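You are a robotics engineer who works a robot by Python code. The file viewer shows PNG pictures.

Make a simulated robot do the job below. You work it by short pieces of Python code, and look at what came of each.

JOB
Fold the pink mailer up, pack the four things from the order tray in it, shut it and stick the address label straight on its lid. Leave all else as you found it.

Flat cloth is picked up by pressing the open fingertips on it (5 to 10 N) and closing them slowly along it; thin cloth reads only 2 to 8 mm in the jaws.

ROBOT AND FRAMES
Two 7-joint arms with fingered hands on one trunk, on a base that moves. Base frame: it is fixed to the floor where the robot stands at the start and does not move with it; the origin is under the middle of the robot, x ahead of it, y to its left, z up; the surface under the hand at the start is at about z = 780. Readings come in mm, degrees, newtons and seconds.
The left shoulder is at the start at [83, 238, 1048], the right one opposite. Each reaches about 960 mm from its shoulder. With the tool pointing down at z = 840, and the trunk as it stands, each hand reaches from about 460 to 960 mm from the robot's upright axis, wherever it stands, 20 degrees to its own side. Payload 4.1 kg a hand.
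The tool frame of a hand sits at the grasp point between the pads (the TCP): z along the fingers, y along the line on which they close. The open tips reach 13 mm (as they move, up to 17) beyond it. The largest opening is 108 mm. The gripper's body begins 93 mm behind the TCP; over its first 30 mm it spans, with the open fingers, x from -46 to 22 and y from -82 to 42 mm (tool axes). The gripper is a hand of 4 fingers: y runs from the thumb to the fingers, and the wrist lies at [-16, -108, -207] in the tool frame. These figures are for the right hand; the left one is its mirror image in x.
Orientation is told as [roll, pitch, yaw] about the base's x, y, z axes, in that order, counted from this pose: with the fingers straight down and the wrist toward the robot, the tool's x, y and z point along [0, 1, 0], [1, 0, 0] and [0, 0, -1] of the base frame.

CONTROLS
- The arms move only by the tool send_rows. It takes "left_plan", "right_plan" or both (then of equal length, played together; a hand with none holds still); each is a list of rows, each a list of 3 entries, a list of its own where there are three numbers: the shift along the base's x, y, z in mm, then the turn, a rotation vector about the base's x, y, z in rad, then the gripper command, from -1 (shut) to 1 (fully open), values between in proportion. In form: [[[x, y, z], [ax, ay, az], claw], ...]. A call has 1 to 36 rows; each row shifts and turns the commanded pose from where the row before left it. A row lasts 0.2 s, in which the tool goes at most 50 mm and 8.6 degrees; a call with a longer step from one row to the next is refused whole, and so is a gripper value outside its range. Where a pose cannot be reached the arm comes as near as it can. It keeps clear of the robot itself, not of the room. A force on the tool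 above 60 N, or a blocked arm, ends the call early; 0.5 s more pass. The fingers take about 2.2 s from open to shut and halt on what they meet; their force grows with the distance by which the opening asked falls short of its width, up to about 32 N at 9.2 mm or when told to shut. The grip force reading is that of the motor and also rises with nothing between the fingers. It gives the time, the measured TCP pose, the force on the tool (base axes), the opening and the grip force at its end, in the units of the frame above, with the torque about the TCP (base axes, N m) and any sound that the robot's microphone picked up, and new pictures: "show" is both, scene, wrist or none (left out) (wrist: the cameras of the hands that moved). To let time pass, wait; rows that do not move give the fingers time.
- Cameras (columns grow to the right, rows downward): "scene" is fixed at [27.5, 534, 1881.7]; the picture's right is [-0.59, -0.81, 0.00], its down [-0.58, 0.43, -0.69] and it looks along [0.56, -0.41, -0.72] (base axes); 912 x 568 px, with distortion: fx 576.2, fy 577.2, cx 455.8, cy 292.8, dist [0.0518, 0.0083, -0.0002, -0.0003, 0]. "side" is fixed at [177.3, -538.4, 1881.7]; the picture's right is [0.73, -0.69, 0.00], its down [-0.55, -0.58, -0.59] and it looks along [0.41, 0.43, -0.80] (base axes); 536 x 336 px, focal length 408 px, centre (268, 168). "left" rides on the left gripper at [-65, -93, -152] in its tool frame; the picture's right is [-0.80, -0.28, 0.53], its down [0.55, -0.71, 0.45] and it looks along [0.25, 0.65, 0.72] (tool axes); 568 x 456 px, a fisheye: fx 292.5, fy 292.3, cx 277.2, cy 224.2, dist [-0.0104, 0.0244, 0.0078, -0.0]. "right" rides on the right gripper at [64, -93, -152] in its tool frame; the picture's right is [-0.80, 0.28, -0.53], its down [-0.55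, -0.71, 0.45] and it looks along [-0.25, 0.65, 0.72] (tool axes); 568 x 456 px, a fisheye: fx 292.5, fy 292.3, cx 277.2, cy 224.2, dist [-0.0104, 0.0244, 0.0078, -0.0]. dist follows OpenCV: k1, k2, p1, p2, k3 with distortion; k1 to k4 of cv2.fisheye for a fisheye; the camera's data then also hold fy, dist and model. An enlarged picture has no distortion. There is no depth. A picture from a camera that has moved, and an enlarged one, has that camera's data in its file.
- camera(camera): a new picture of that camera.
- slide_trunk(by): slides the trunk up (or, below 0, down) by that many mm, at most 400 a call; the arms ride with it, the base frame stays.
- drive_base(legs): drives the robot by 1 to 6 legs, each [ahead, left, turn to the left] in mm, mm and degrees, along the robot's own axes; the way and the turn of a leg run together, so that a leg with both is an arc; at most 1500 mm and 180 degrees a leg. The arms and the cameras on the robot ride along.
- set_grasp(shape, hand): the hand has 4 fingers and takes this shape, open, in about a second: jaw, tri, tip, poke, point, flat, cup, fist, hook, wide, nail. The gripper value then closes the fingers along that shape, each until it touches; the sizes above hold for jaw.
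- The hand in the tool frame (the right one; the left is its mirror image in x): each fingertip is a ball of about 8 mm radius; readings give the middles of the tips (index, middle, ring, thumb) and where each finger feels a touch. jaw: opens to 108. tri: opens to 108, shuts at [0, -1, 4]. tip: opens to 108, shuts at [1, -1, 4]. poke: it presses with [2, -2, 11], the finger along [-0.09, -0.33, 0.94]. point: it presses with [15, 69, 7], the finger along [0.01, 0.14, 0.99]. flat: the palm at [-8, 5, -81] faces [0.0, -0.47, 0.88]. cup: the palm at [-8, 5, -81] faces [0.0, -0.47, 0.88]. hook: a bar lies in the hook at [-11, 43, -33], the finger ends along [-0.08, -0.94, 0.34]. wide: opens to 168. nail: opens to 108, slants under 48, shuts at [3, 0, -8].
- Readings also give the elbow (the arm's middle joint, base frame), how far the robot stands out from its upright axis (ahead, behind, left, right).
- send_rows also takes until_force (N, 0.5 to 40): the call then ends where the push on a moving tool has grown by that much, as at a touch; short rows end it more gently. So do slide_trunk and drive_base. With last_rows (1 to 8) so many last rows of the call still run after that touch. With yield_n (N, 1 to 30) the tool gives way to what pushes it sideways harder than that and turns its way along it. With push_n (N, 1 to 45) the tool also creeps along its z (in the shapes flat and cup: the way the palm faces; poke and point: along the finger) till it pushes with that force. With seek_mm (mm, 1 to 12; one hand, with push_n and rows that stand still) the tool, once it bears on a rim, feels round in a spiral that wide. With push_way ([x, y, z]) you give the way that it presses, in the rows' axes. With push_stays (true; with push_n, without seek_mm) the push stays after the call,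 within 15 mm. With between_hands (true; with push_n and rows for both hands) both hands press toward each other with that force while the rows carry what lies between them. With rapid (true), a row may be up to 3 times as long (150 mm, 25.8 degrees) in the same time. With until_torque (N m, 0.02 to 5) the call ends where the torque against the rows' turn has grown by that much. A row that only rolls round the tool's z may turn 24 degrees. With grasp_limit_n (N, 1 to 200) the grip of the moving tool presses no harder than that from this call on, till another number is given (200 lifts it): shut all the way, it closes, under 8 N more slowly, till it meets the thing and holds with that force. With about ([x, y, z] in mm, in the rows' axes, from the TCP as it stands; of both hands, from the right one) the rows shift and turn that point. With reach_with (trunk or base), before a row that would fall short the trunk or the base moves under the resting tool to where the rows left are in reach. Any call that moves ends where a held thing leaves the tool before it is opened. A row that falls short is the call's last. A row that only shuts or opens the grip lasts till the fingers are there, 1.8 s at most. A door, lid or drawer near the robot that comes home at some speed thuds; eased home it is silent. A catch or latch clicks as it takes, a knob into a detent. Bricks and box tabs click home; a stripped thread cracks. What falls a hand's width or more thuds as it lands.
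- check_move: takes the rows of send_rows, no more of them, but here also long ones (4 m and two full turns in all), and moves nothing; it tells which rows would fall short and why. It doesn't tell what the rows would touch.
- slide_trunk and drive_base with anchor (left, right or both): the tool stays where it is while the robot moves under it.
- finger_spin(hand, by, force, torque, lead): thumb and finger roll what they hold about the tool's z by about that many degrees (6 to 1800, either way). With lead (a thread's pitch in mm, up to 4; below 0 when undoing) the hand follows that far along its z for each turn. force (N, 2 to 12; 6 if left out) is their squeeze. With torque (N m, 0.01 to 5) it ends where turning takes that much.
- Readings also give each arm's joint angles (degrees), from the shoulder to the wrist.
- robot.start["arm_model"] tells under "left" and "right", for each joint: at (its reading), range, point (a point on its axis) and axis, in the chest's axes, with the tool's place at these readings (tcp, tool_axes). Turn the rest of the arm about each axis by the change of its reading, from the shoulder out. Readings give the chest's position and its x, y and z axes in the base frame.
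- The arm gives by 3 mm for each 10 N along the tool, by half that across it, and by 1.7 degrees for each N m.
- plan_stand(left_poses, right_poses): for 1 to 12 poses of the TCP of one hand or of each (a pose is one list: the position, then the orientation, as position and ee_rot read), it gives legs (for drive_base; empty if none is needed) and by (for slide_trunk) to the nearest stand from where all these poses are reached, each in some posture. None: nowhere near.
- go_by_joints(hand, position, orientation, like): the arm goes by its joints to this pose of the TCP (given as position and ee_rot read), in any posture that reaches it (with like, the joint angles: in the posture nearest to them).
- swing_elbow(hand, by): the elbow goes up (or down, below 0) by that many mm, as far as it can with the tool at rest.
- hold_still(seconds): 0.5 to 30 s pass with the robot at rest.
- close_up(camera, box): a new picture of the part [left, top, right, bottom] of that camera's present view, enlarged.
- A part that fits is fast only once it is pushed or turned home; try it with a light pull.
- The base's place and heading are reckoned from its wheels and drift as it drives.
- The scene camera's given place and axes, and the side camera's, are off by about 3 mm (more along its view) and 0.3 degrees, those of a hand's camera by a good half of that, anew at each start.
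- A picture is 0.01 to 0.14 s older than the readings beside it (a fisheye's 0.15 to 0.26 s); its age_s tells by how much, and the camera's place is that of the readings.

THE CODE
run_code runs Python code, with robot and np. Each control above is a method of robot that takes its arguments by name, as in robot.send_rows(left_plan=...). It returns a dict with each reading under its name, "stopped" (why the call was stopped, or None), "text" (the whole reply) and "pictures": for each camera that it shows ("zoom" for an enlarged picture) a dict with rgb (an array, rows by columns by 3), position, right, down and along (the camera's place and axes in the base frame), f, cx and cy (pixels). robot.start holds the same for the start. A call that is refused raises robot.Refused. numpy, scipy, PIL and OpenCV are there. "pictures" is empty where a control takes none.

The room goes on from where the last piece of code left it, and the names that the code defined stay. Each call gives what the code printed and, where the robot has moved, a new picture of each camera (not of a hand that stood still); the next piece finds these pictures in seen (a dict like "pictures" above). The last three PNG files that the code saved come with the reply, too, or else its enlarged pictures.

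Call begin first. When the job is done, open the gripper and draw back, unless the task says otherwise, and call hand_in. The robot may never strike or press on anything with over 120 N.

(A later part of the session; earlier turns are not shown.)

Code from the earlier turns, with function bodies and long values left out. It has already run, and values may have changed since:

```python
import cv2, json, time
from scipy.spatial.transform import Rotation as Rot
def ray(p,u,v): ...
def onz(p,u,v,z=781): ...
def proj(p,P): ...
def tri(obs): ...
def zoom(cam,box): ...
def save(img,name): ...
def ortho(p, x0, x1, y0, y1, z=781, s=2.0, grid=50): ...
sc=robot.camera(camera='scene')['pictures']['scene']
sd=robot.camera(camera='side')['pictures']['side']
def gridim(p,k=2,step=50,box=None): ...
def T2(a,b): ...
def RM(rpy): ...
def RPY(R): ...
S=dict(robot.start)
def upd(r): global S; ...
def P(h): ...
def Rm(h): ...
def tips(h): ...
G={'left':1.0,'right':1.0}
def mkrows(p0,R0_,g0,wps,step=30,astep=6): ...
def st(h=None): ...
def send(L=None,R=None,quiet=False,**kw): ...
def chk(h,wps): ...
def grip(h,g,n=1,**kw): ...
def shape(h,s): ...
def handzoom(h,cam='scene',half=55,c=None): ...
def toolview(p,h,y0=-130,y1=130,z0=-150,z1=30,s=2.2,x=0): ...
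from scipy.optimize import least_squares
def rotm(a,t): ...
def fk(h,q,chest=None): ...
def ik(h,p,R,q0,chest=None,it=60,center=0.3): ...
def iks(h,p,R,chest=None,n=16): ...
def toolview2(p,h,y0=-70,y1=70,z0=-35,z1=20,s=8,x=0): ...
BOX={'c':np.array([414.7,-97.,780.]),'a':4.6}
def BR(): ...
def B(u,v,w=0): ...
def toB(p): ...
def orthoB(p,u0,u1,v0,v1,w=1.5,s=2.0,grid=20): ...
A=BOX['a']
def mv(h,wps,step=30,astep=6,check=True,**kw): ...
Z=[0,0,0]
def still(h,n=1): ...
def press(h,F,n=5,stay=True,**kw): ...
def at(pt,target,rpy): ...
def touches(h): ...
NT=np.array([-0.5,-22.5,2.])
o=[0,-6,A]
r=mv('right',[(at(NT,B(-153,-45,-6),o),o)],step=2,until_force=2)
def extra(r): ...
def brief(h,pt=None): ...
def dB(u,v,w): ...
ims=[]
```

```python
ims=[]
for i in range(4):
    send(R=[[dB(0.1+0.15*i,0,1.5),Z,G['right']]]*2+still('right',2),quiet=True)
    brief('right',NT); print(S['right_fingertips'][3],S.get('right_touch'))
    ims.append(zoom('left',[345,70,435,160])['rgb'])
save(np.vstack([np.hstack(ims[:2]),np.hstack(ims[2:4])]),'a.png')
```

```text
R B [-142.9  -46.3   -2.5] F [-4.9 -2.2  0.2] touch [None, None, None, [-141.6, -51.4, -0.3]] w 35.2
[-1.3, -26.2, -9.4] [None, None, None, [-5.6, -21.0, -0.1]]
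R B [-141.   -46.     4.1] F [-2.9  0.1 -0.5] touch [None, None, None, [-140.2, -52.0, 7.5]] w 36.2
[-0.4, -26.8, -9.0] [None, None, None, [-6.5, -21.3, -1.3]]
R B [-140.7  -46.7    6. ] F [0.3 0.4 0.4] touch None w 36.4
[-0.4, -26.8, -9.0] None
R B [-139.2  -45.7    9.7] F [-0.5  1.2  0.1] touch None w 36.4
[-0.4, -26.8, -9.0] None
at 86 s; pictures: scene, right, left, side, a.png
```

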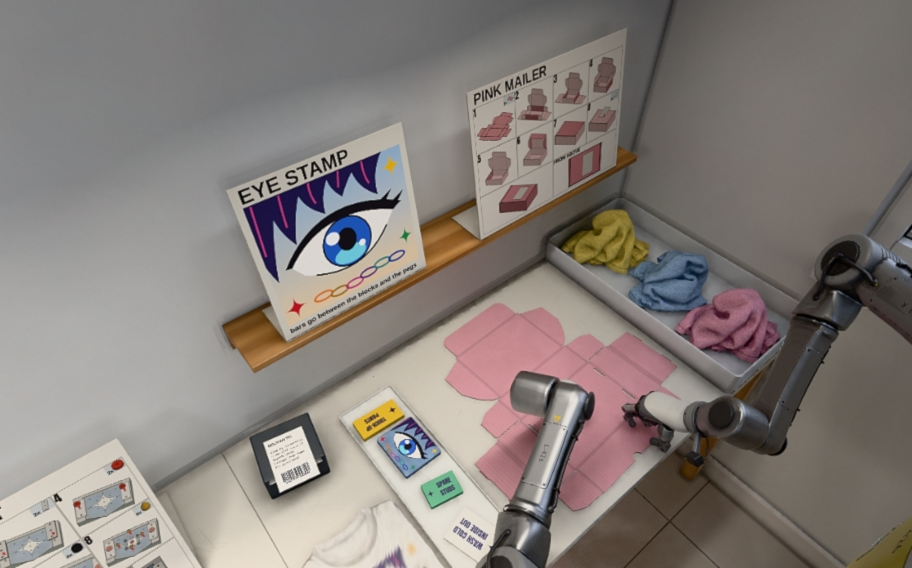

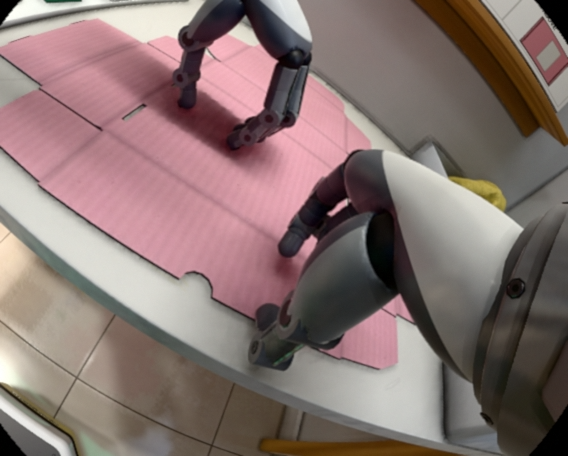

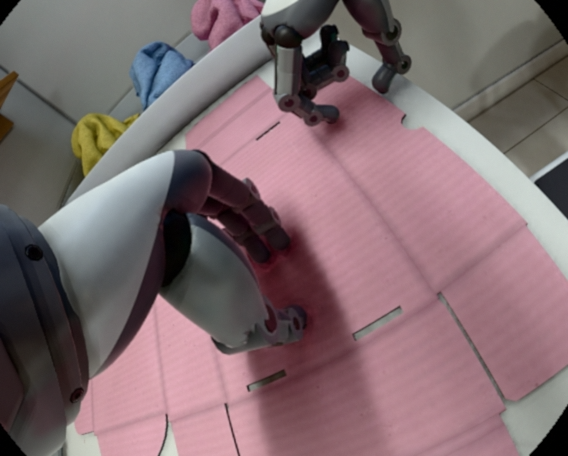

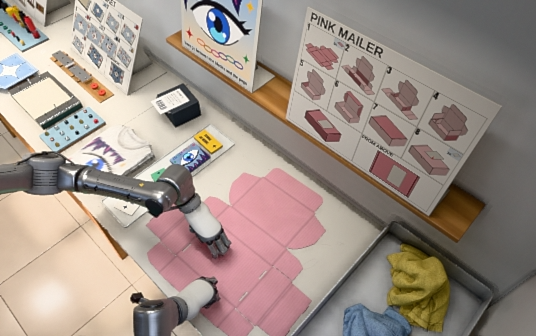

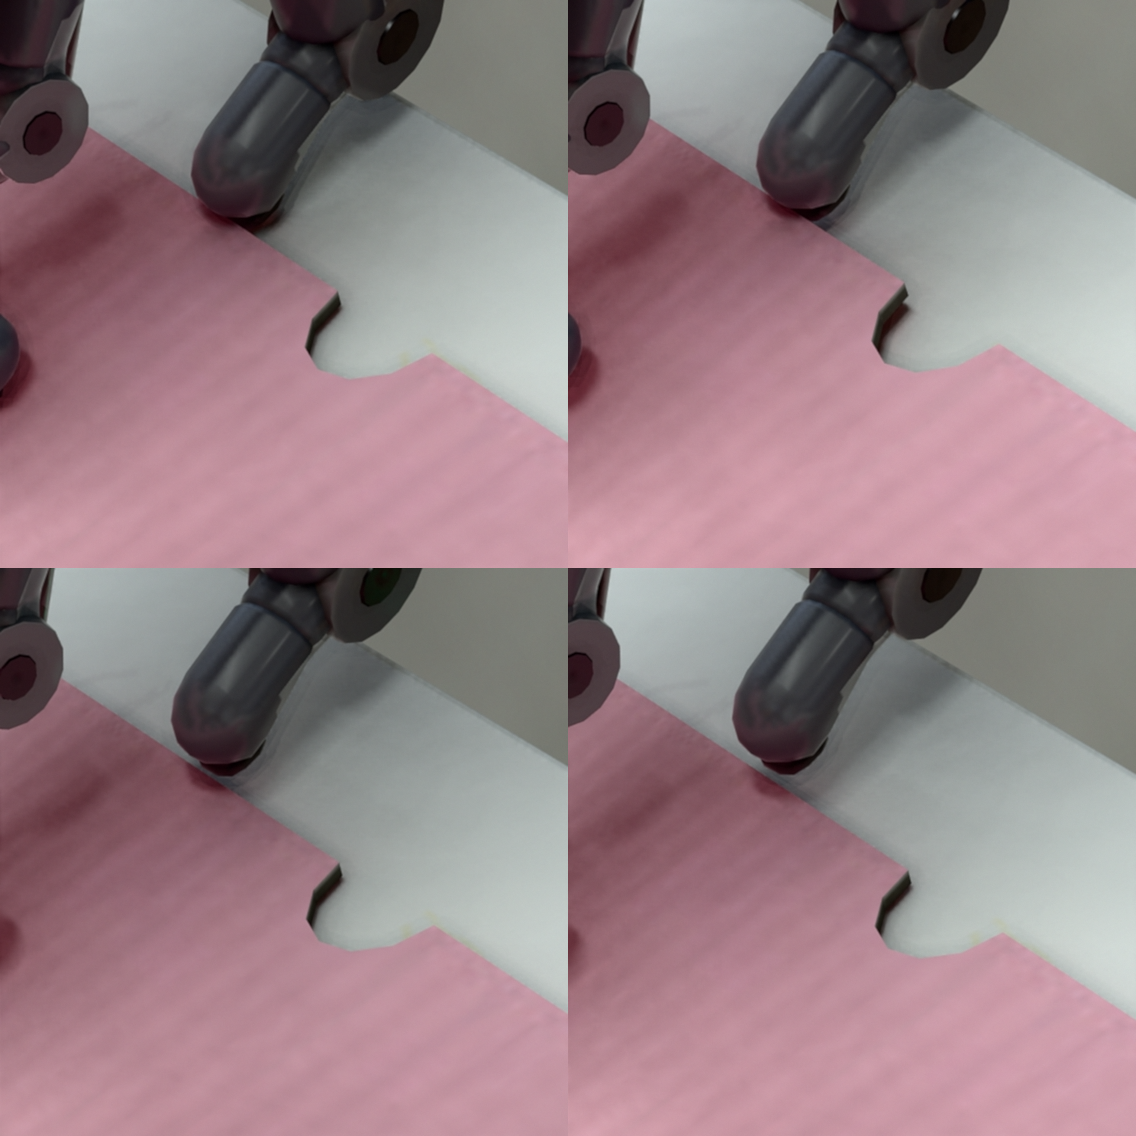

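```python
PAN={}
def addp(n,par,hp,ax,poly): PAN[n]=dict(par=par,hp=np.array(hp+[0.],float),ax=np.array(ax+[0.],float),poly=np.array([list(p)+[0] for p in poly],float))
addp('base',None,[0,0],[1,0],[(-76.3,-117),(-76.3,117),(76.3,117),(76.3,-117)])
addp('F','base',[-76.3,0],[0,1],[(-76.3,-114.5),(-145.5,-114.5),(-145.5,-11),(-137.7,-7.8),(-134.5,0),(-137.7,7.8),(-145.5,11),(-145.5,114.5),(-76.3,114.5)])
addp('K','base',[76.3,0],[0,-1],[(76.3,-114.5),(145.8,-114.5),(145.8,114.5),(76.3,114.5)])
addp('lid','K',[145.8,0],[0,-1],[(145.8,-106.5),(295,-106.5),(295,106.5),(145.8,106.5)])
addp('tuck','lid',[295,0],[0,-1],[(295,-102),(340,-102),(352.7,-96.7),(358,-84),(358,84),(352.7,96.7),(340,102),(295,102)])
for s,k in ((1,'L'),(-1,'R')):
    for t,w in ((-1,'F'),(1,'K')):
        addp('e'+w+k,w,[0,s*114.5],[s,0],[(t*u,s*v) for u,v in [(79.5,114.5),(79.5,183),(83,187),(128,187),(140,162),(143.5,114.5)]])
    addp('s'+k,'base',[0,s*117],[s,0],[(-77,s*117),(-77,s*187.3),(77,s*187.3),(77,s*117)])
    addp('t'+k,'s'+k,[0,s*187.3],[s,0],[(-73.5,s*187.3),(-73.5,s*193),(73.5,s*193),(73.5,s*187.3)])
    addp('i'+k,'t'+k,[0,s*193],[s,0],[(-73.5,s*193),(-70.5,s*260.5),(70.5,s*260.5),(73.5,s*193)])
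    addp('f'+k,'lid',[0,s*106.5],[s,0],[(u,s*v) for u,v in [(288,106.5),(267,167),(211,167),(190,156),(170,142),(156,126),(148,108)]])
ANG={n:0. for n in PAN if n!='base'}
def pT(n,ang):
    p=PAN[n]
    if p['par'] is None: return np.eye(3),np.array([0,0,1.2])
    R,t=pT(p['par'],ang); Ri=rotm(p['ax'],np.radians(ang[n]))
    return R@Ri, t+R@(p['hp']-Ri@p['hp'])
def pp(n,pts,ang=None,box=None):
    ang=ang or ANG; box=box or BOX; R,t=pT(n,ang)
    Rb=Rot.from_euler('z',box['a'],degrees=True).as_matrix()
    return (np.array(pts,float)@R.T+t)@Rb.T+box['c']
SLOTS=[[(t*25,s*109,0),(t*56,s*109,0),(t*56,s*113,0),(t*25,s*113,0)] for s in (1,-1) for t in (1,-1)]
def dens(poly,d=5,closed=True):
    poly=np.array(poly,float);o=[];tg=[]
    for i in range(len(poly) if closed else len(poly)-1):
        a,b=poly[i],poly[(i+1)%len(poly)];n=max(1,int(np.linalg.norm(b-a)/d))
        for k in range(n): o.append(a+(b-a)*(k+.5)/n); tg.append((b-a)/np.linalg.norm(b-a))
    return np.array(o),np.array(tg)
OFF={'scene':np.array([2.3,-6.,0]),'side':np.array([2.3,-6.,0])}
def fix(p):
    p=dict(p)
    for k,c in (('scene',sc),('side',sd)):
        if np.linalg.norm(np.array(p['position'])-c['position'])<0.01: p['position']=c['position']+OFF[k]
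    return p
def cam(c): return fix(robot.camera(camera=c)['pictures'][c])
def zc(c,Pt,half=60,asp=None):
    p=cam(c); u,v=proj(p,Pt)[0]; H,W=p['rgb'].shape[:2]
    a=asp or (1.5 if c in('scene','side') else 1.0)
    return fix(zoom(c,[max(0,u-half*a),max(0,v-half),min(W,u+half*a),min(H,v+half)]))
def draw(p,k=1.0,names=None,pts=None):
    im=cv2.resize(np.ascontiguousarray(p['rgb']),None,fx=k,fy=k,interpolation=cv2.INTER_CUBIC)
    def ok(Q): return ((Q-p['position'])@p['along'])>20
    for n in (names if names is not None else PAN):
        polys=[PAN[n]['poly']]+(SLOTS if n=='base' else [])
        for poly in polys:
            Q=pp(n,dens(poly,3)[0]); Q=Q[ok(Q)]
            if len(Q):
                for u,v in (proj(p,Q)+.5)*k-.5:
                    if abs(u)<5000 and abs(v)<5000: cv2.circle(im,(int(round(u)),int(round(v))),1 if k>=1.5 else 0,(0,160,0) if n!='base' else (0,0,255),-1)
    if pts is not None:
        for u,v in (proj(p,pts)+.5)*k-.5: cv2.drawMarker(im,(int(round(u)),int(round(v))),(255,255,0),cv2.MARKER_CROSS,9,1)
    return im
from scipy.ndimage import map_coordinates,gaussian_filter
def pink(p):
    a=p['rgb'].astype(float); return gaussian_filter((a[...,0]-a[...,1])/(a[...,0]+a[...,1]+25)*(a[...,2]>0.85*a[...,1]),0.7)
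def fit(pics,free,names=None,rng=(12,6,3),verbose=True):
    names=names or list(PAN); pk=[pink(p) for p in pics]
    sm={n:dens(PAN[n]['poly'],4) for n in names}
    def getx(): return np.array([BOX['c'][0] if f=='x' else BOX['c'][1] if f=='y' else BOX['c'][2] if f=='z' else BOX['a'] if f=='a' else ANG[f] for f in free])
    def setx(x):
        box={'c':BOX['c'].copy(),'a':BOX['a']};ang=dict(ANG)
        for f,v in zip(free,x):
            if f in 'xyz': box['c']['xyz'.index(f)]=v
            elif f=='a': box['a']=v
            else: ang[f]=v
        return box,ang
    for R_ in rng:
        obs=[]
        for p,K in zip(pics,pk):
            H,W=K.shape
            for n in names:
                o,tg=sm[n]; Q=pp(n,o); dep=(Q-p['position'])@p['along']
                uv=proj(p,Q); t2=proj(p,pp(n,o+tg))-uv; t2/=np.linalg.norm(t2,axis=1)[:,None]+1e-9
                nr=np.stack([t2[:,1],-t2[:,0]],1)
                ins=np.cross([0,0,1],tg); ins*=np.sign(((PAN[n]['poly'].mean(0)-o)*ins).sum(1))[:,None]
                nr*=-np.sign(((proj(p,pp(n,o+ins))-uv)*nr).sum(1))[:,None]
                sca=p['f']/np.linalg.norm(Q-p['position'],axis=1)
                ss=np.linspace(-1,1,41)[None,:]*np.maximum(R_*sca,3)[:,None]
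                pr=map_coordinates(K,[uv[:,1,None]+ss*nr[:,1,None],uv[:,0,None]+ss*nr[:,0,None]],order=1,cval=np.nan)
                lum=map_coordinates(p['rgb'].astype(float).mean(2),[uv[:,1,None]+ss*nr[:,1,None],uv[:,0,None]+ss*nr[:,0,None]],order=1,cval=np.nan)
                g=pr[:,:-1]-pr[:,1:]; good=np.isfinite(g).all(1)&(dep>30); g=np.nan_to_num(g); j=g.argmax(1); I=np.arange(len(j))
                good&=(j>1)&(j<38)&(np.nan_to_num(pr[I,np.maximum(j-6,0)])>0.07)&(np.nan_to_num(pr[I,np.minimum(j+8,40)],nan=1)<0.05)
                s=(ss[I,j]+ss[I,j+1])/2
                if good.any(): obs.append((p,n,o[good],(uv+s[:,None]*nr)[good],nr[good],sca[good]))
        if not obs: print('no edges'); return
        x0=getx()
        def res(x):
            box,ang=setx(x)
            return np.concatenate([((proj(p,pp(n,o,ang,box))-t)*nr).sum(1)/sca for p,n,o,t,nr,sca in obs]+[(x-x0)*0.05])
        sol=least_squares(res,x0,loss='cauchy',f_scale=max(0.7,R_/5))
        box,ang=setx(sol.x); BOX.update(box); ANG.update(ang)
    if verbose:
        r=res(sol.x); print('fit',{f:round(float(v),1) for f,v in zip(free,sol.x)},'n',len(r),'med',round(float(np.median(np.abs(r))),2))
pl,pr_,ps,pd=cam('left'),cam('right'),zc('scene',B(100,0),115),zc('side',B(100,0),100)
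for nm,p in (('L',pl),('R',pr_),('scene',ps),('side',pd)):
    print(nm,end=' '); fit([p],['x','y','a'])
fit([pl,pr_],['x','y','a'])
save(np.hstack([draw(pl,1.3),draw(pr_,1.3)]),'a.png'); save(draw(ps,1.3),'b.png')
```

```text
L fit {'x': 420.1, 'y': -108.1, 'a': 6.4} n 199 med 0.64
R fit {'x': 421.3, 'y': -99.7, 'a': 6.2} n 251 med 0.91
scene fit {'x': 421.6, 'y': -102.3, 'a': 6.3} n 309 med 0.33
side fit {'x': 419.5, 'y': -107.4, 'a': 6.3} n 296 med 0.75
fit {'x': 421.3, 'y': -104.8, 'a': 6.3} n 420 med 1.6
at 86 s; pictures: a.png, b.png
```

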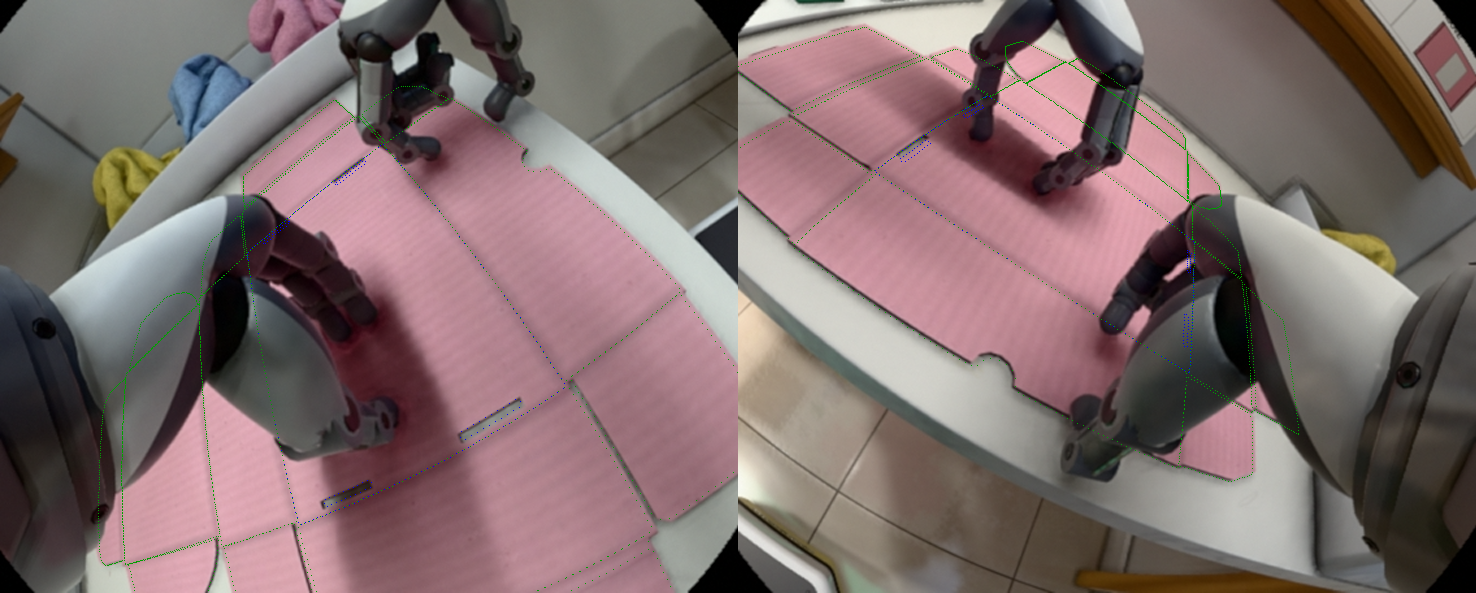

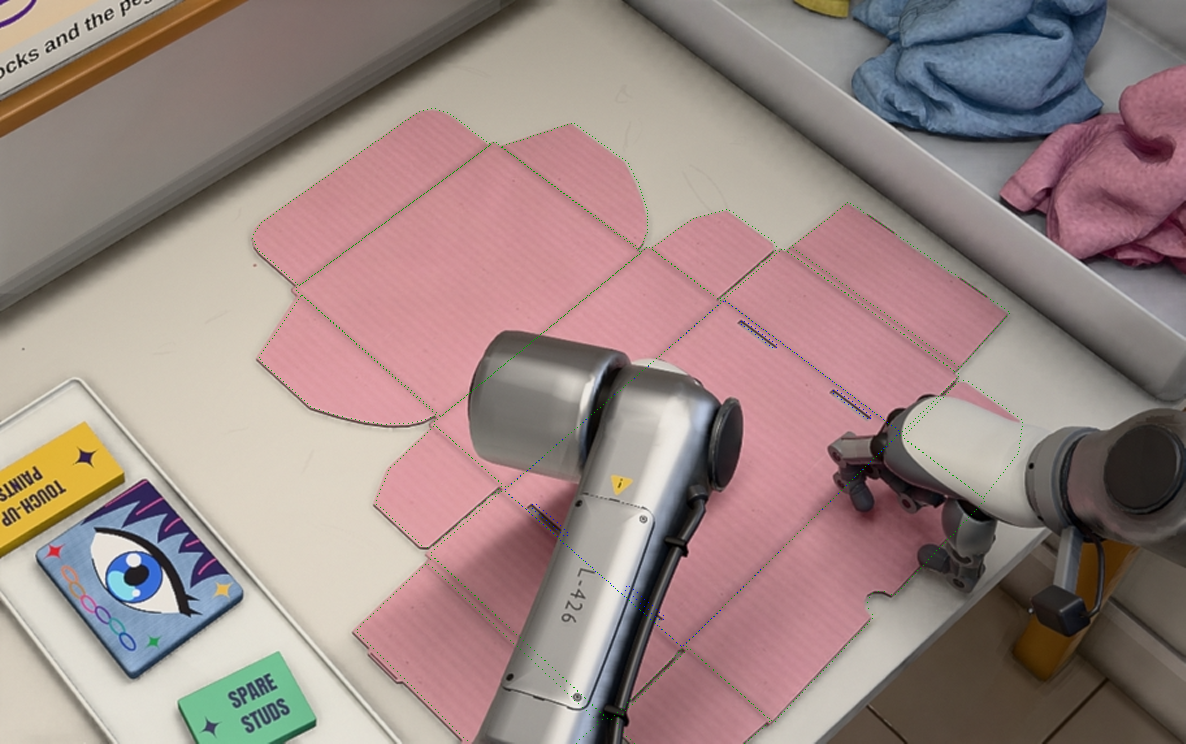

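```python
BOX['c']=np.array([421.,-103.5,780.]); BOX['a']=6.3; A=6.3
press('left',20)
NT=np.array([-0.5,-22.,0.5])
o=[0,-5,A]
mv('right',[(at(NT,B(-152,-35,8),o),o)])
mv('right',[(at(NT,B(-152,-35,-6),o),o)],step=2,until_force=2,quiet=True); brief('right',NT)
send(R=[[dB(0,0,-0.7),Z,G['right']]]+still('right',1),quiet=True); brief('right',NT)
send(R=still('right',6),push_n=5,push_way=dB(1,0,0),quiet=True); brief('right',NT)
def arcrows(L,t0,t1,n,e,g):
    # e: horizontal unit (box) pointing from the edge to the crease
    th=np.radians(np.linspace(t0,t1,n+1)); q=[np.array([-L*np.cos(t)*e[0],-L*np.cos(t)*e[1],L*np.sin(t)]) for t in th]
    return [[dB(*(q[i+1]-q[i])),Z,g] for i in range(n)]
def rad(t,e): t=np.radians(t); return dB(np.cos(t)*e[0],np.cos(t)*e[1],-np.sin(t))
ims=[]
for t0,t1 in ((0,10),(10,22),(22,34),(34,46)):
    send(R=arcrows(69,t0,t1,5,(1,0),G['right'])+still('right',2),push_n=4.5,push_way=rad((t0+t1)/2,(1,0)),quiet=True); brief('right',NT)
    ims.append(zc('left',B(-120,-20,20),70)['rgb'])
    if S.get('right_touch') is None: break
save(np.vstack([np.hstack((ims*4)[:2]),np.hstack((ims*4)[2:4])]),'a.png')
```

```text
L p [413.7 -41.2 796. ] r [  0.4  -0.2 -84.8] F [-0.6  3.3 19.1] w 57.3 gf 0.1 j [ 43  21 -54  88  63 -61 -28] el [ 177  317 1015]
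R p [ 298.2 -152.9  789. ] r [ 0.  -5.2  6.3] F [0.  0.3 0. ] w 36.4 gf 0.1 j [  63   50 -122  124   -8  -71  125] el [ 202 -460 1173]
   >> stopped in row 6 (right hand): the force on the tool changed by as much as was asked; the commanded pose now lies on the row's line, as far along as the tool got
R B [-153.   -32.2    0.5] F [-0.1  0.6 -0.3] touch None w 38.0
R B [-152.8  -32.4    0.4] F [ 0.1  1.  -0.2] touch [None, None, None, [-153.5, -28.1, -0.2]] w 38.0
R B [-145.3  -34.8    1.1] F [-2.5 -0.5  1.8] touch [None, None, None, [-148.5, -34.5, 1.3]] w 39.3
R B [-138.   -34.6    9.7] F [-0.4 -0.2  1. ] touch None w 37.6
at 95 s; pictures: scene, right, left, side, a.png
```

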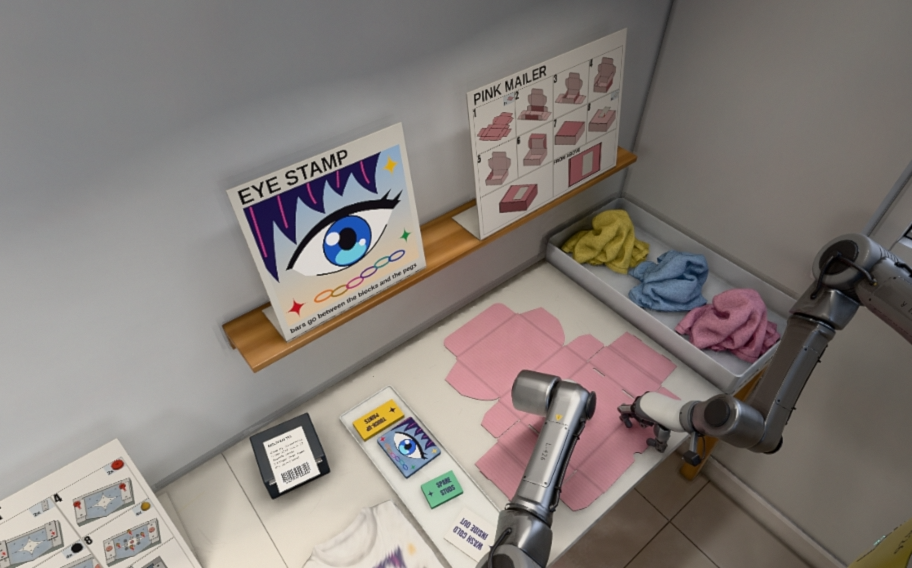

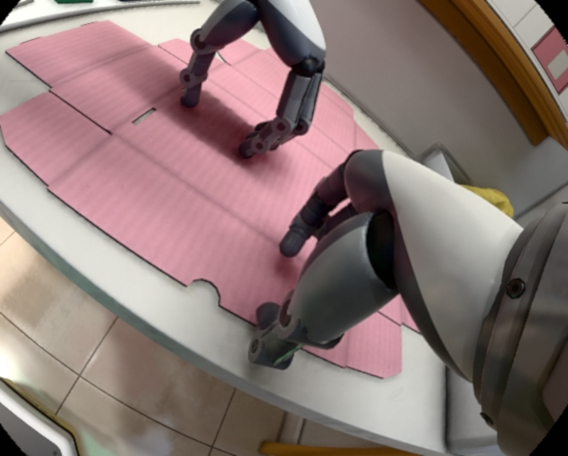

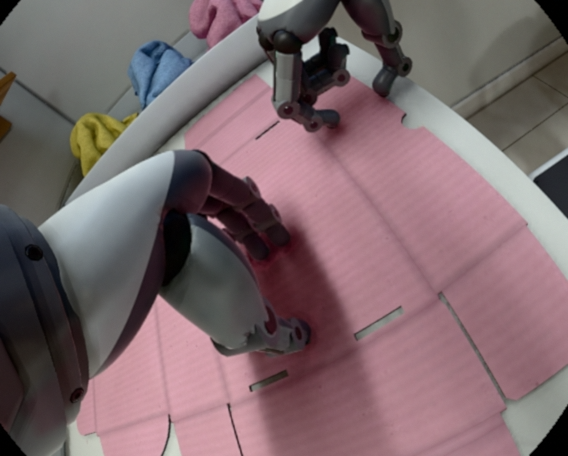

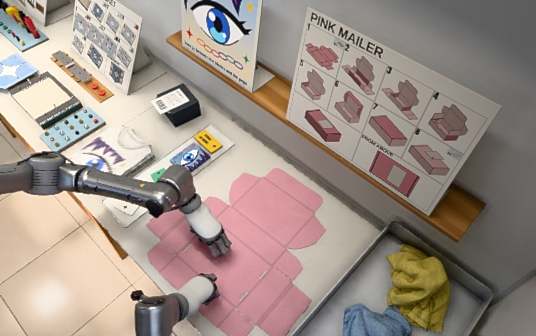

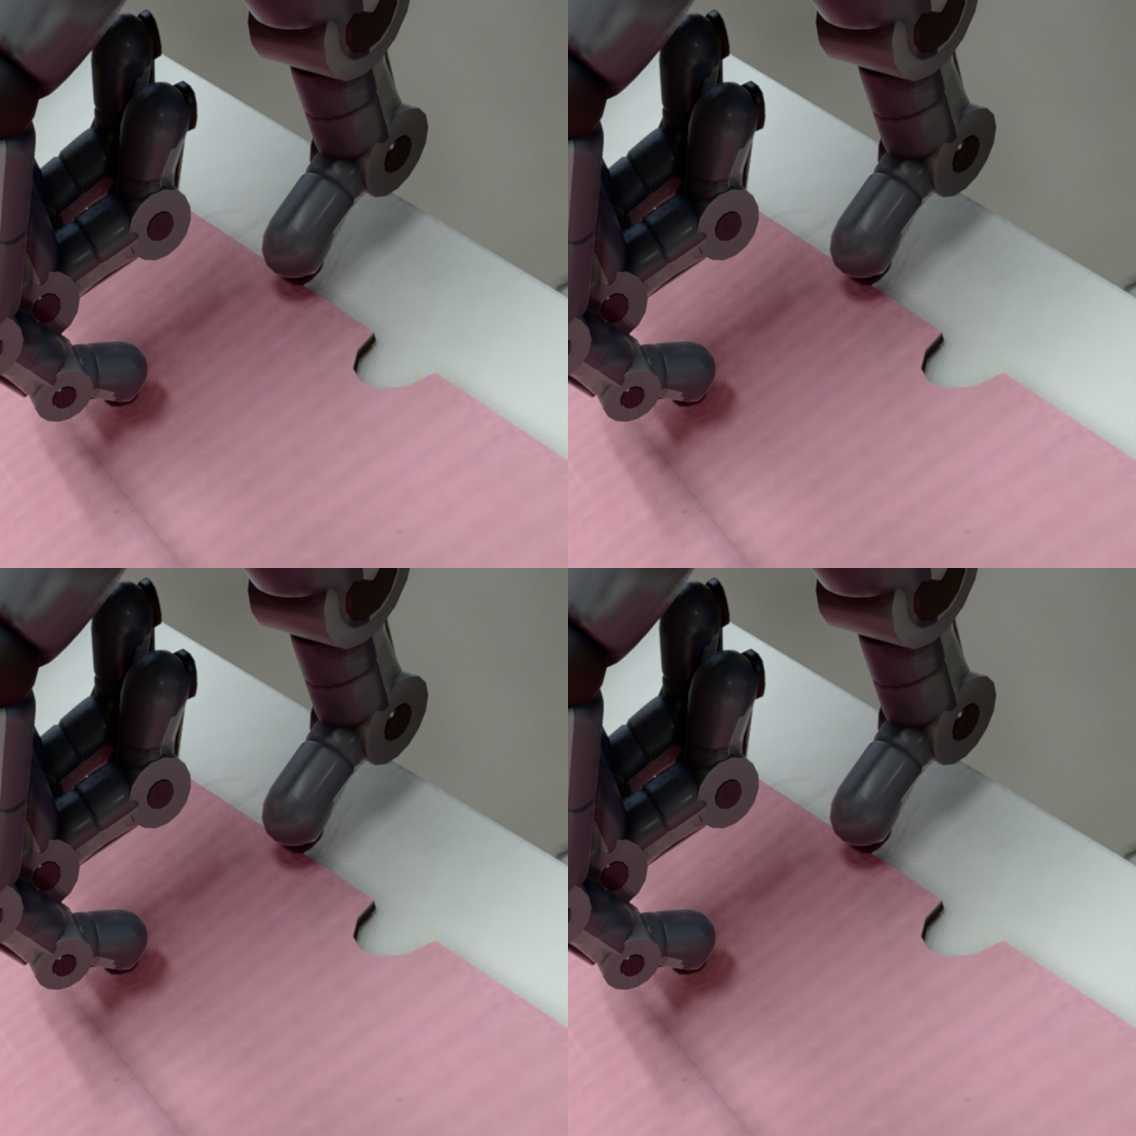

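```python
mv('right',[(P('right')+[-10,-20,70],None)],quiet=True)
press('left',7,stay=False)
c0=BOX['c'].copy(); tgt=np.array([366.,-103.,780]); da=np.radians(3.6-BOX['a'])
n=14
rows=[[list(map(float,(tgt-c0)/n)),[0,0,float(da/n)],G['left']]]*n
send(L=rows+still('left',2),push_n=7,push_way=[0,0,-1],about=list(map(float,c0-P('left'))))
BOX['c']=tgt; BOX['a']=3.6
def look(free=['x','y','a'],names=None,rng=(12,6,3),cams=('left','right','scene','side'),c=None,show=True,half=115):
    c=B(60,0,20) if c is None else c
    pics={k:(cam(k) if k in('left','right') else zc(k,c,half if k=='scene' else half*0.8)) for k in cams}
    if free: fit(list(pics.values()),free,names,rng)
    if show:
        h=[draw(pics[k],1.25) for k in ('left','right') if k in pics]
        if h: save(np.hstack(h),'a.png')
        if 'scene' in pics: save(draw(pics['scene'],1.0),'b.png')
        if 'side' in pics: save(draw(pics['side'],1.5),'c.png')
    return pics
pics=look(rng=(25,12,6,3))
```

```text
L p [412.4 -42.7 796.4] r [  0.2  -0.4 -85.1] F [ 0.8 -2.2  7.7] w 55.2 gf 0.1 j [ 43  21 -54  89  63 -61 -28] el [ 179  319 1018]
L p [362.7 -40.4 795.8] r [  0.1  -0.1 -87.5] F [3.1 0.1 8.3] w 54.9 gf 0.0 j [ 39  24 -56  98  59 -62 -24] el [ 158  341 1003]
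fit {'x': 351.9, 'y': -113.7, 'a': 5.6} n 367 med 1.29
at 101 s; pictures: scene, right, left, side, a.png, b.png, c.png
```

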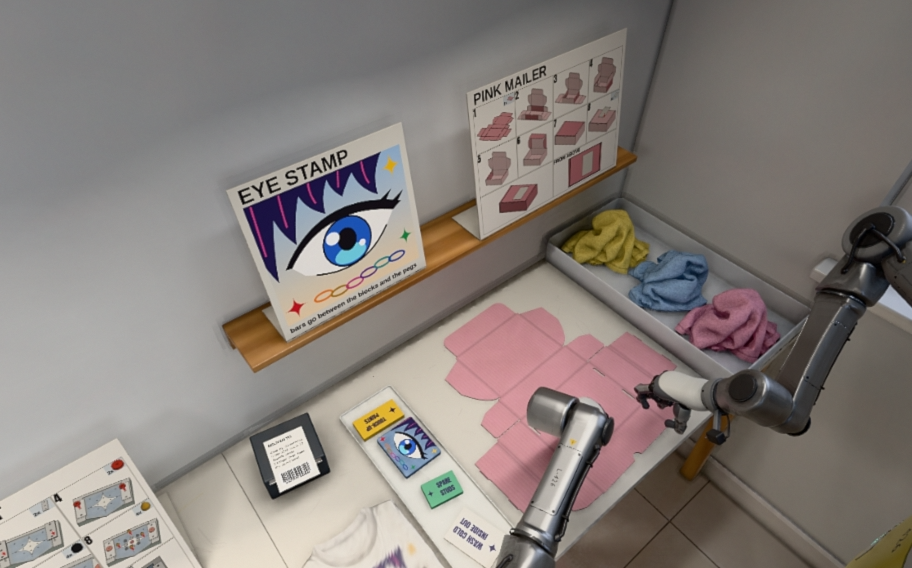

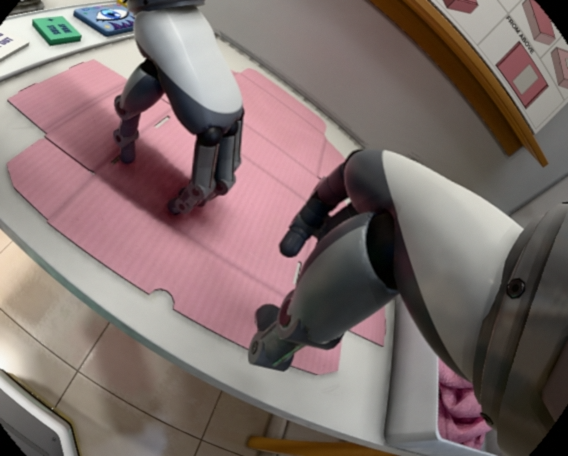

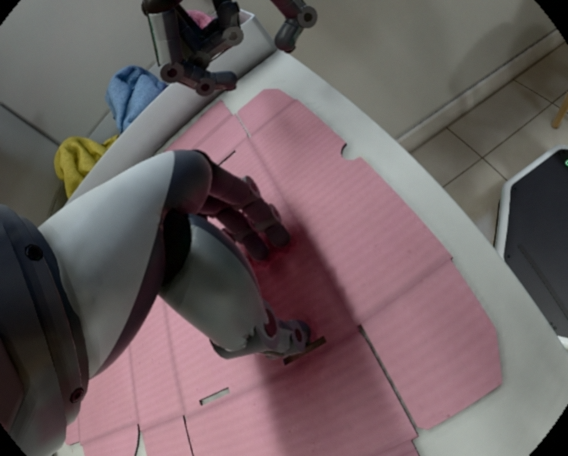

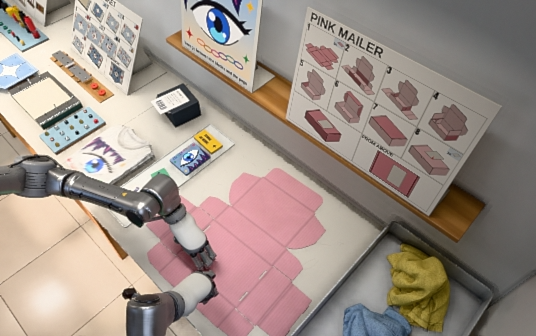

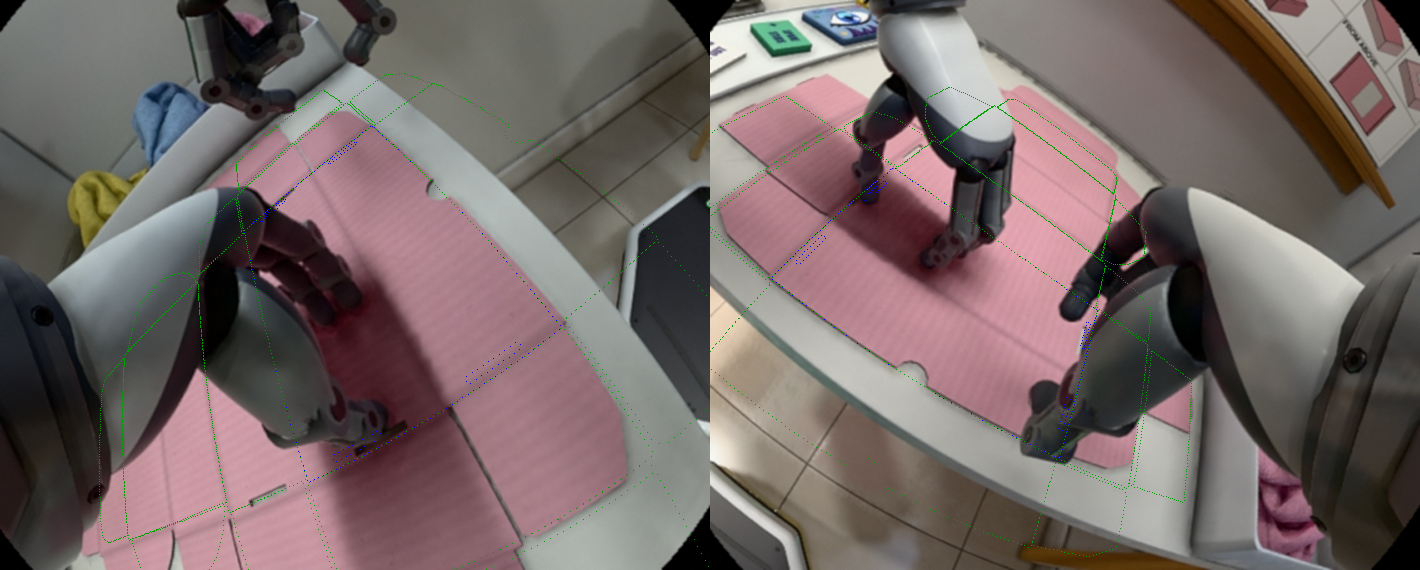

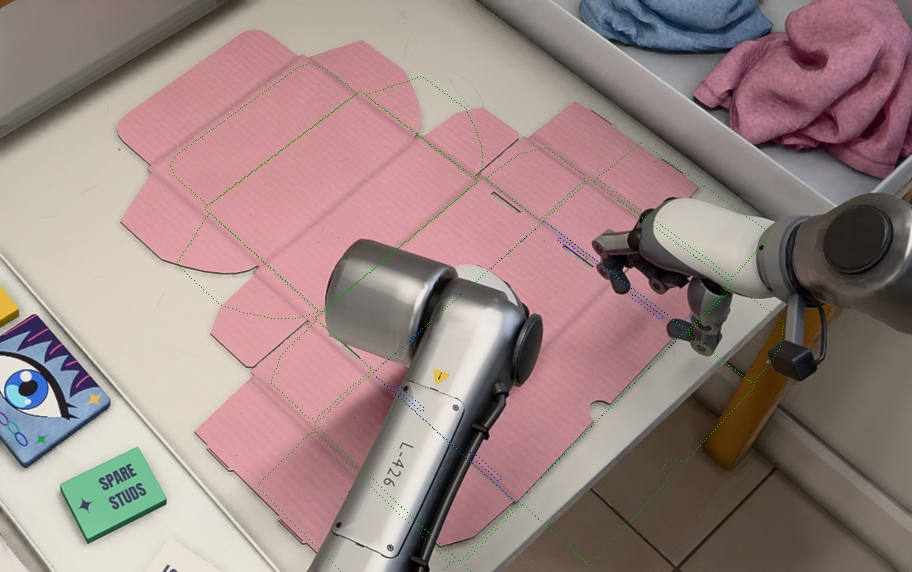

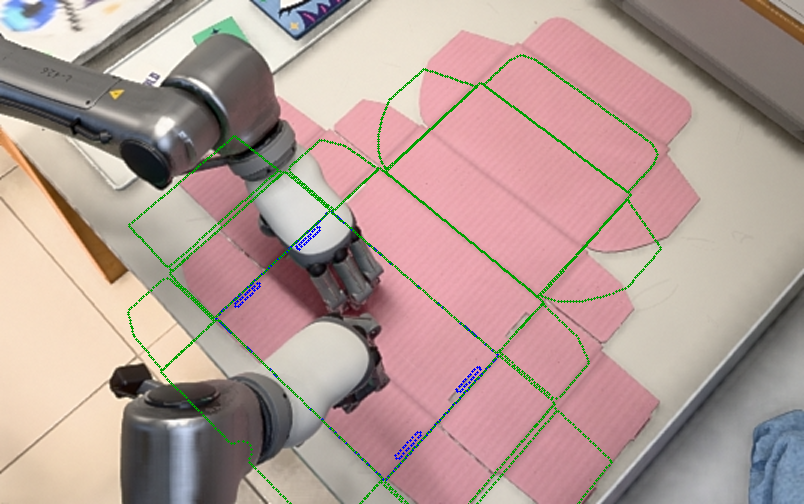

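```python
BOX['c']=np.array([421.,-103.5,780.]); BOX['a']=6.3; A=6.3
mv('left',[(P('left')+[0,0,20],None)],quiet=True)
mv('left',[(B(0,35,30),[0,0,A-90],1.0)],step=15,quiet=True); grip('left',1,n=3,quiet=True)
pics=look(show=False)
mv('left',[(B(0,35,5),[0,0,A-90],1.0)],step=3,until_force=3,quiet=True)
press('left',8,stay=False); brief('left')
c0=BOX['c'].copy(); tgt=np.array([366.,-103.,780]); da=np.radians(3.6-BOX['a'])
rows=[[list(map(float,(tgt-c0)/n)),[0,0,float(da/n)],G['left']]]*n
send(L=rows+still('left',2),push_n=8,push_way=[0,0,-1],about=list(map(float,c0-P('left'))))
BOX['c']=tgt.copy()+[4,0,0]; BOX['a']=4
pics=look(rng=(15,8,4,3),cams=('left','scene'))
```

```text
fit {'x': 420.4, 'y': -102.5, 'a': 6.4} n 962 med 1.14
   >> stopped in row 7 (left hand): the force on the tool changed by as much as was asked; the commanded pose now lies on the row's line, as far along as the tool got
L p [418.  -68.1 793.8] r [  0.5  -1.1 -83.5] F [-0.9  2.6  7. ] w 105.3 gf 0.0 j [ 44  18 -55  86  61 -59 -25] el [ 184  297 1012]
L B [ 1.5 34.5 13.8] F [-0.6  2.7  7. ] touch [None, [10.6, -30.4, 3.4], None, None] w 105.3
L p [365.3 -66.3 794.6] r [  0.5  -1.1 -85.8] F [ 2.6 -0.4  8.8] w 105.7 gf 0.0 j [ 39  21 -57  96  57 -61 -22] el [162 318 998]
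fit {'x': 366.5, 'y': -108.6, 'a': 5.1} n 122 med 1.15
at 111 s; pictures: scene, left, side, a.png, b.png
```

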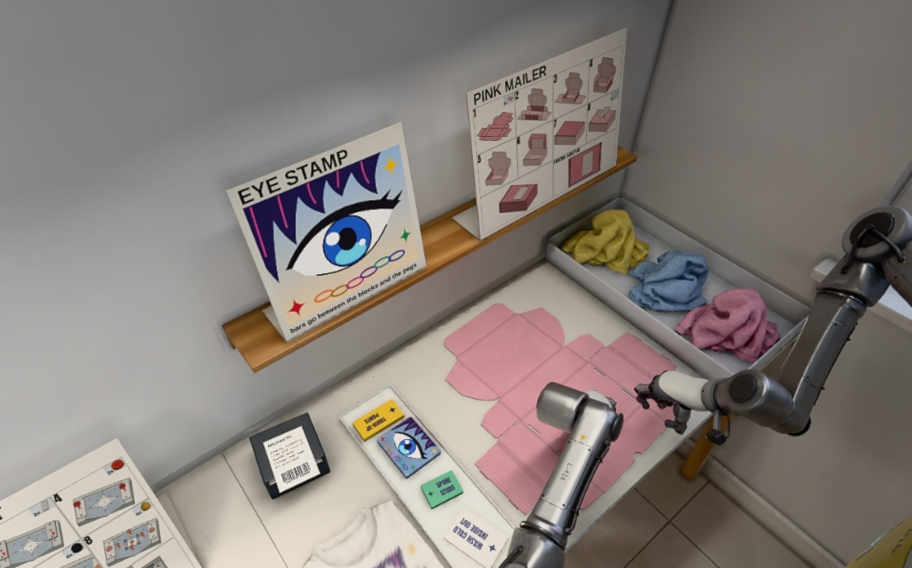

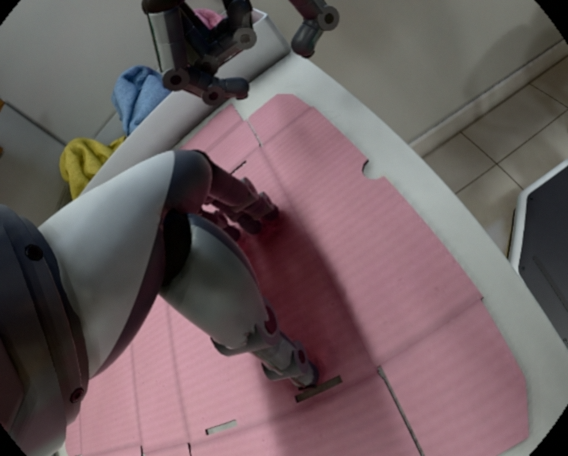

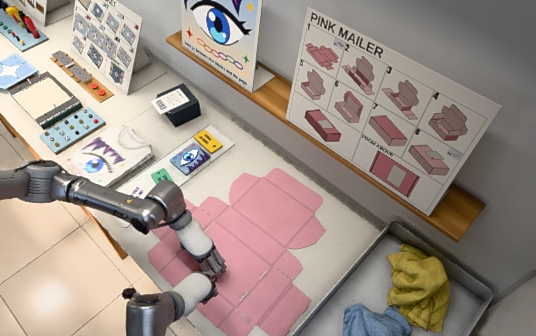

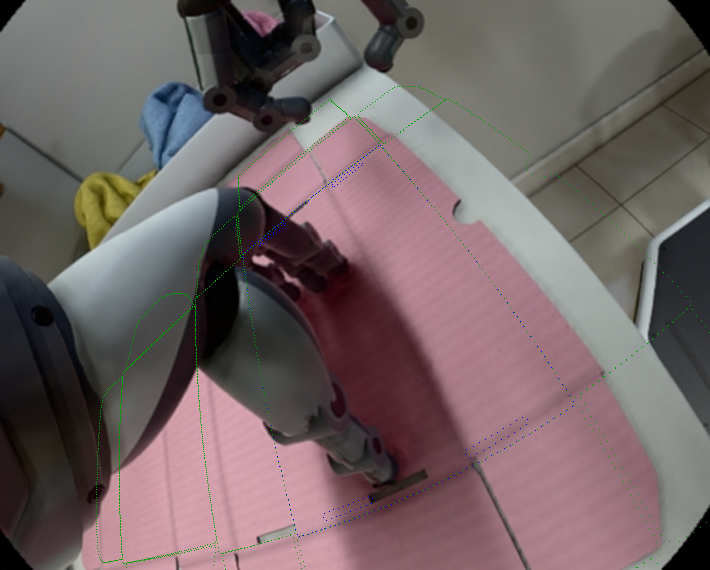

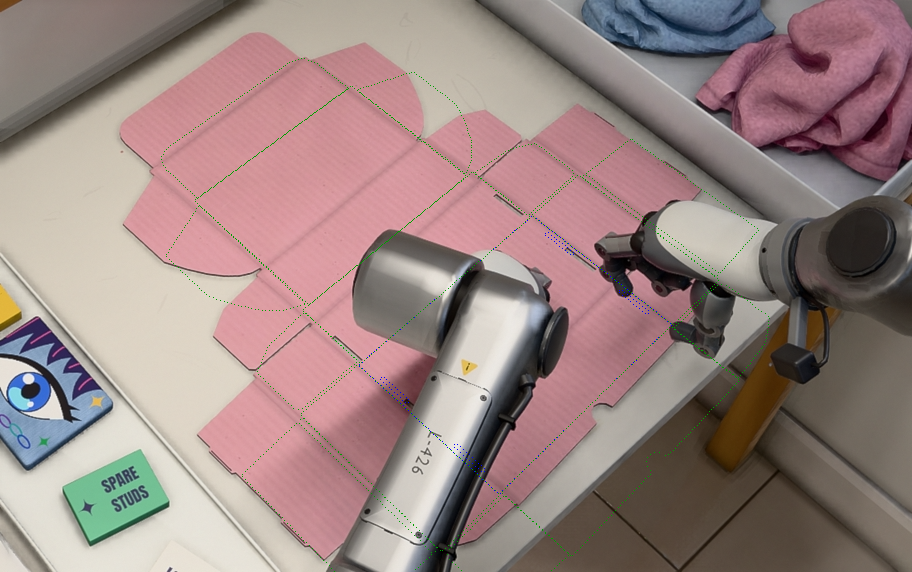

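```python
BOX['c']=np.array([420.4,-102.5,780.]); BOX['a']=6.4; A=6.4
mv('left',[(P('left')+[0,0,30],None)],quiet=True)
shape('left','point'); print(S['left_fingertips'])
PTL=np.array([-14.,65.,3.]); PTR=np.array([14.,65.,3.])
o=[0,-15,A-90]
mv('left',[(at(PTL,B(20,0,30),o),o)],quiet=True)
mv('left',[(at(PTL,B(20,0,0),o),o)],step=3,until_force=2,quiet=True); brief('left',PTL)
press('left',6,stay=False); brief('left',PTL); print(S['left_touch'],S['left_fingertips'][0])
send(L=[[[-3,0,0],Z,G['left']]]*8+still('left',2),push_n=6,push_way=[0,0,-1])
brief('left',PTL)
BOX['c']=BOX['c']-[10,0,0]
pics=look(rng=(20,12,8,4,3),cams=('left','scene'))
```

```text
[[-14.9, 71.5, -1.2], [11.0, -9.2, -54.0], [26.9, -10.4, -64.0], [-11.2, 35.6, -29.3]]
   >> stopped in row 10 (left hand): the force on the tool changed by as much as was asked; the commanded pose now lies on the row's line, as far along as the tool got
L B [18.5  1.4  6.6] F [ 0.1 -0.1  1.6] touch [[16.8, -1.1, 4.5], None, None, None] w 0.1
L p [447.7 -34.7 770.1] r [  0.  -15.5 -83.5] F [-0.7  1.8  5.7] w 0.1 gf 0.1 j [ 39  21 -47  78  79 -50 -49] el [ 166  320 1000]
L B [20.8  0.9  4.6] F [-0.5  1.9  5.7] touch [[19.4, -0.6, 2.5], None, None, None] w 0.1
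[[-15.4, 65.9, 5.4], None, None, None] [-14.1, 68.6, -0.6]
L p [424.2 -35.8 769. ] r [  0.1 -15.9 -83.1] F [ 2.3 -0.3  7. ] w 0.1 gf 0.0 j [ 36  22 -48  84  76 -49 -45] el [149 334 988]
L B [-2.2  2.4  3.9] F [ 2.3 -0.6  7. ] touch [[-2.7, 0.2, 1.5], None, None, None] w 0.1
fit {'x': 416.6, 'y': -102.8, 'a': 6.2} n 343 med 0.38
at 121 s; pictures: scene, left, side, a.png, b.png
```

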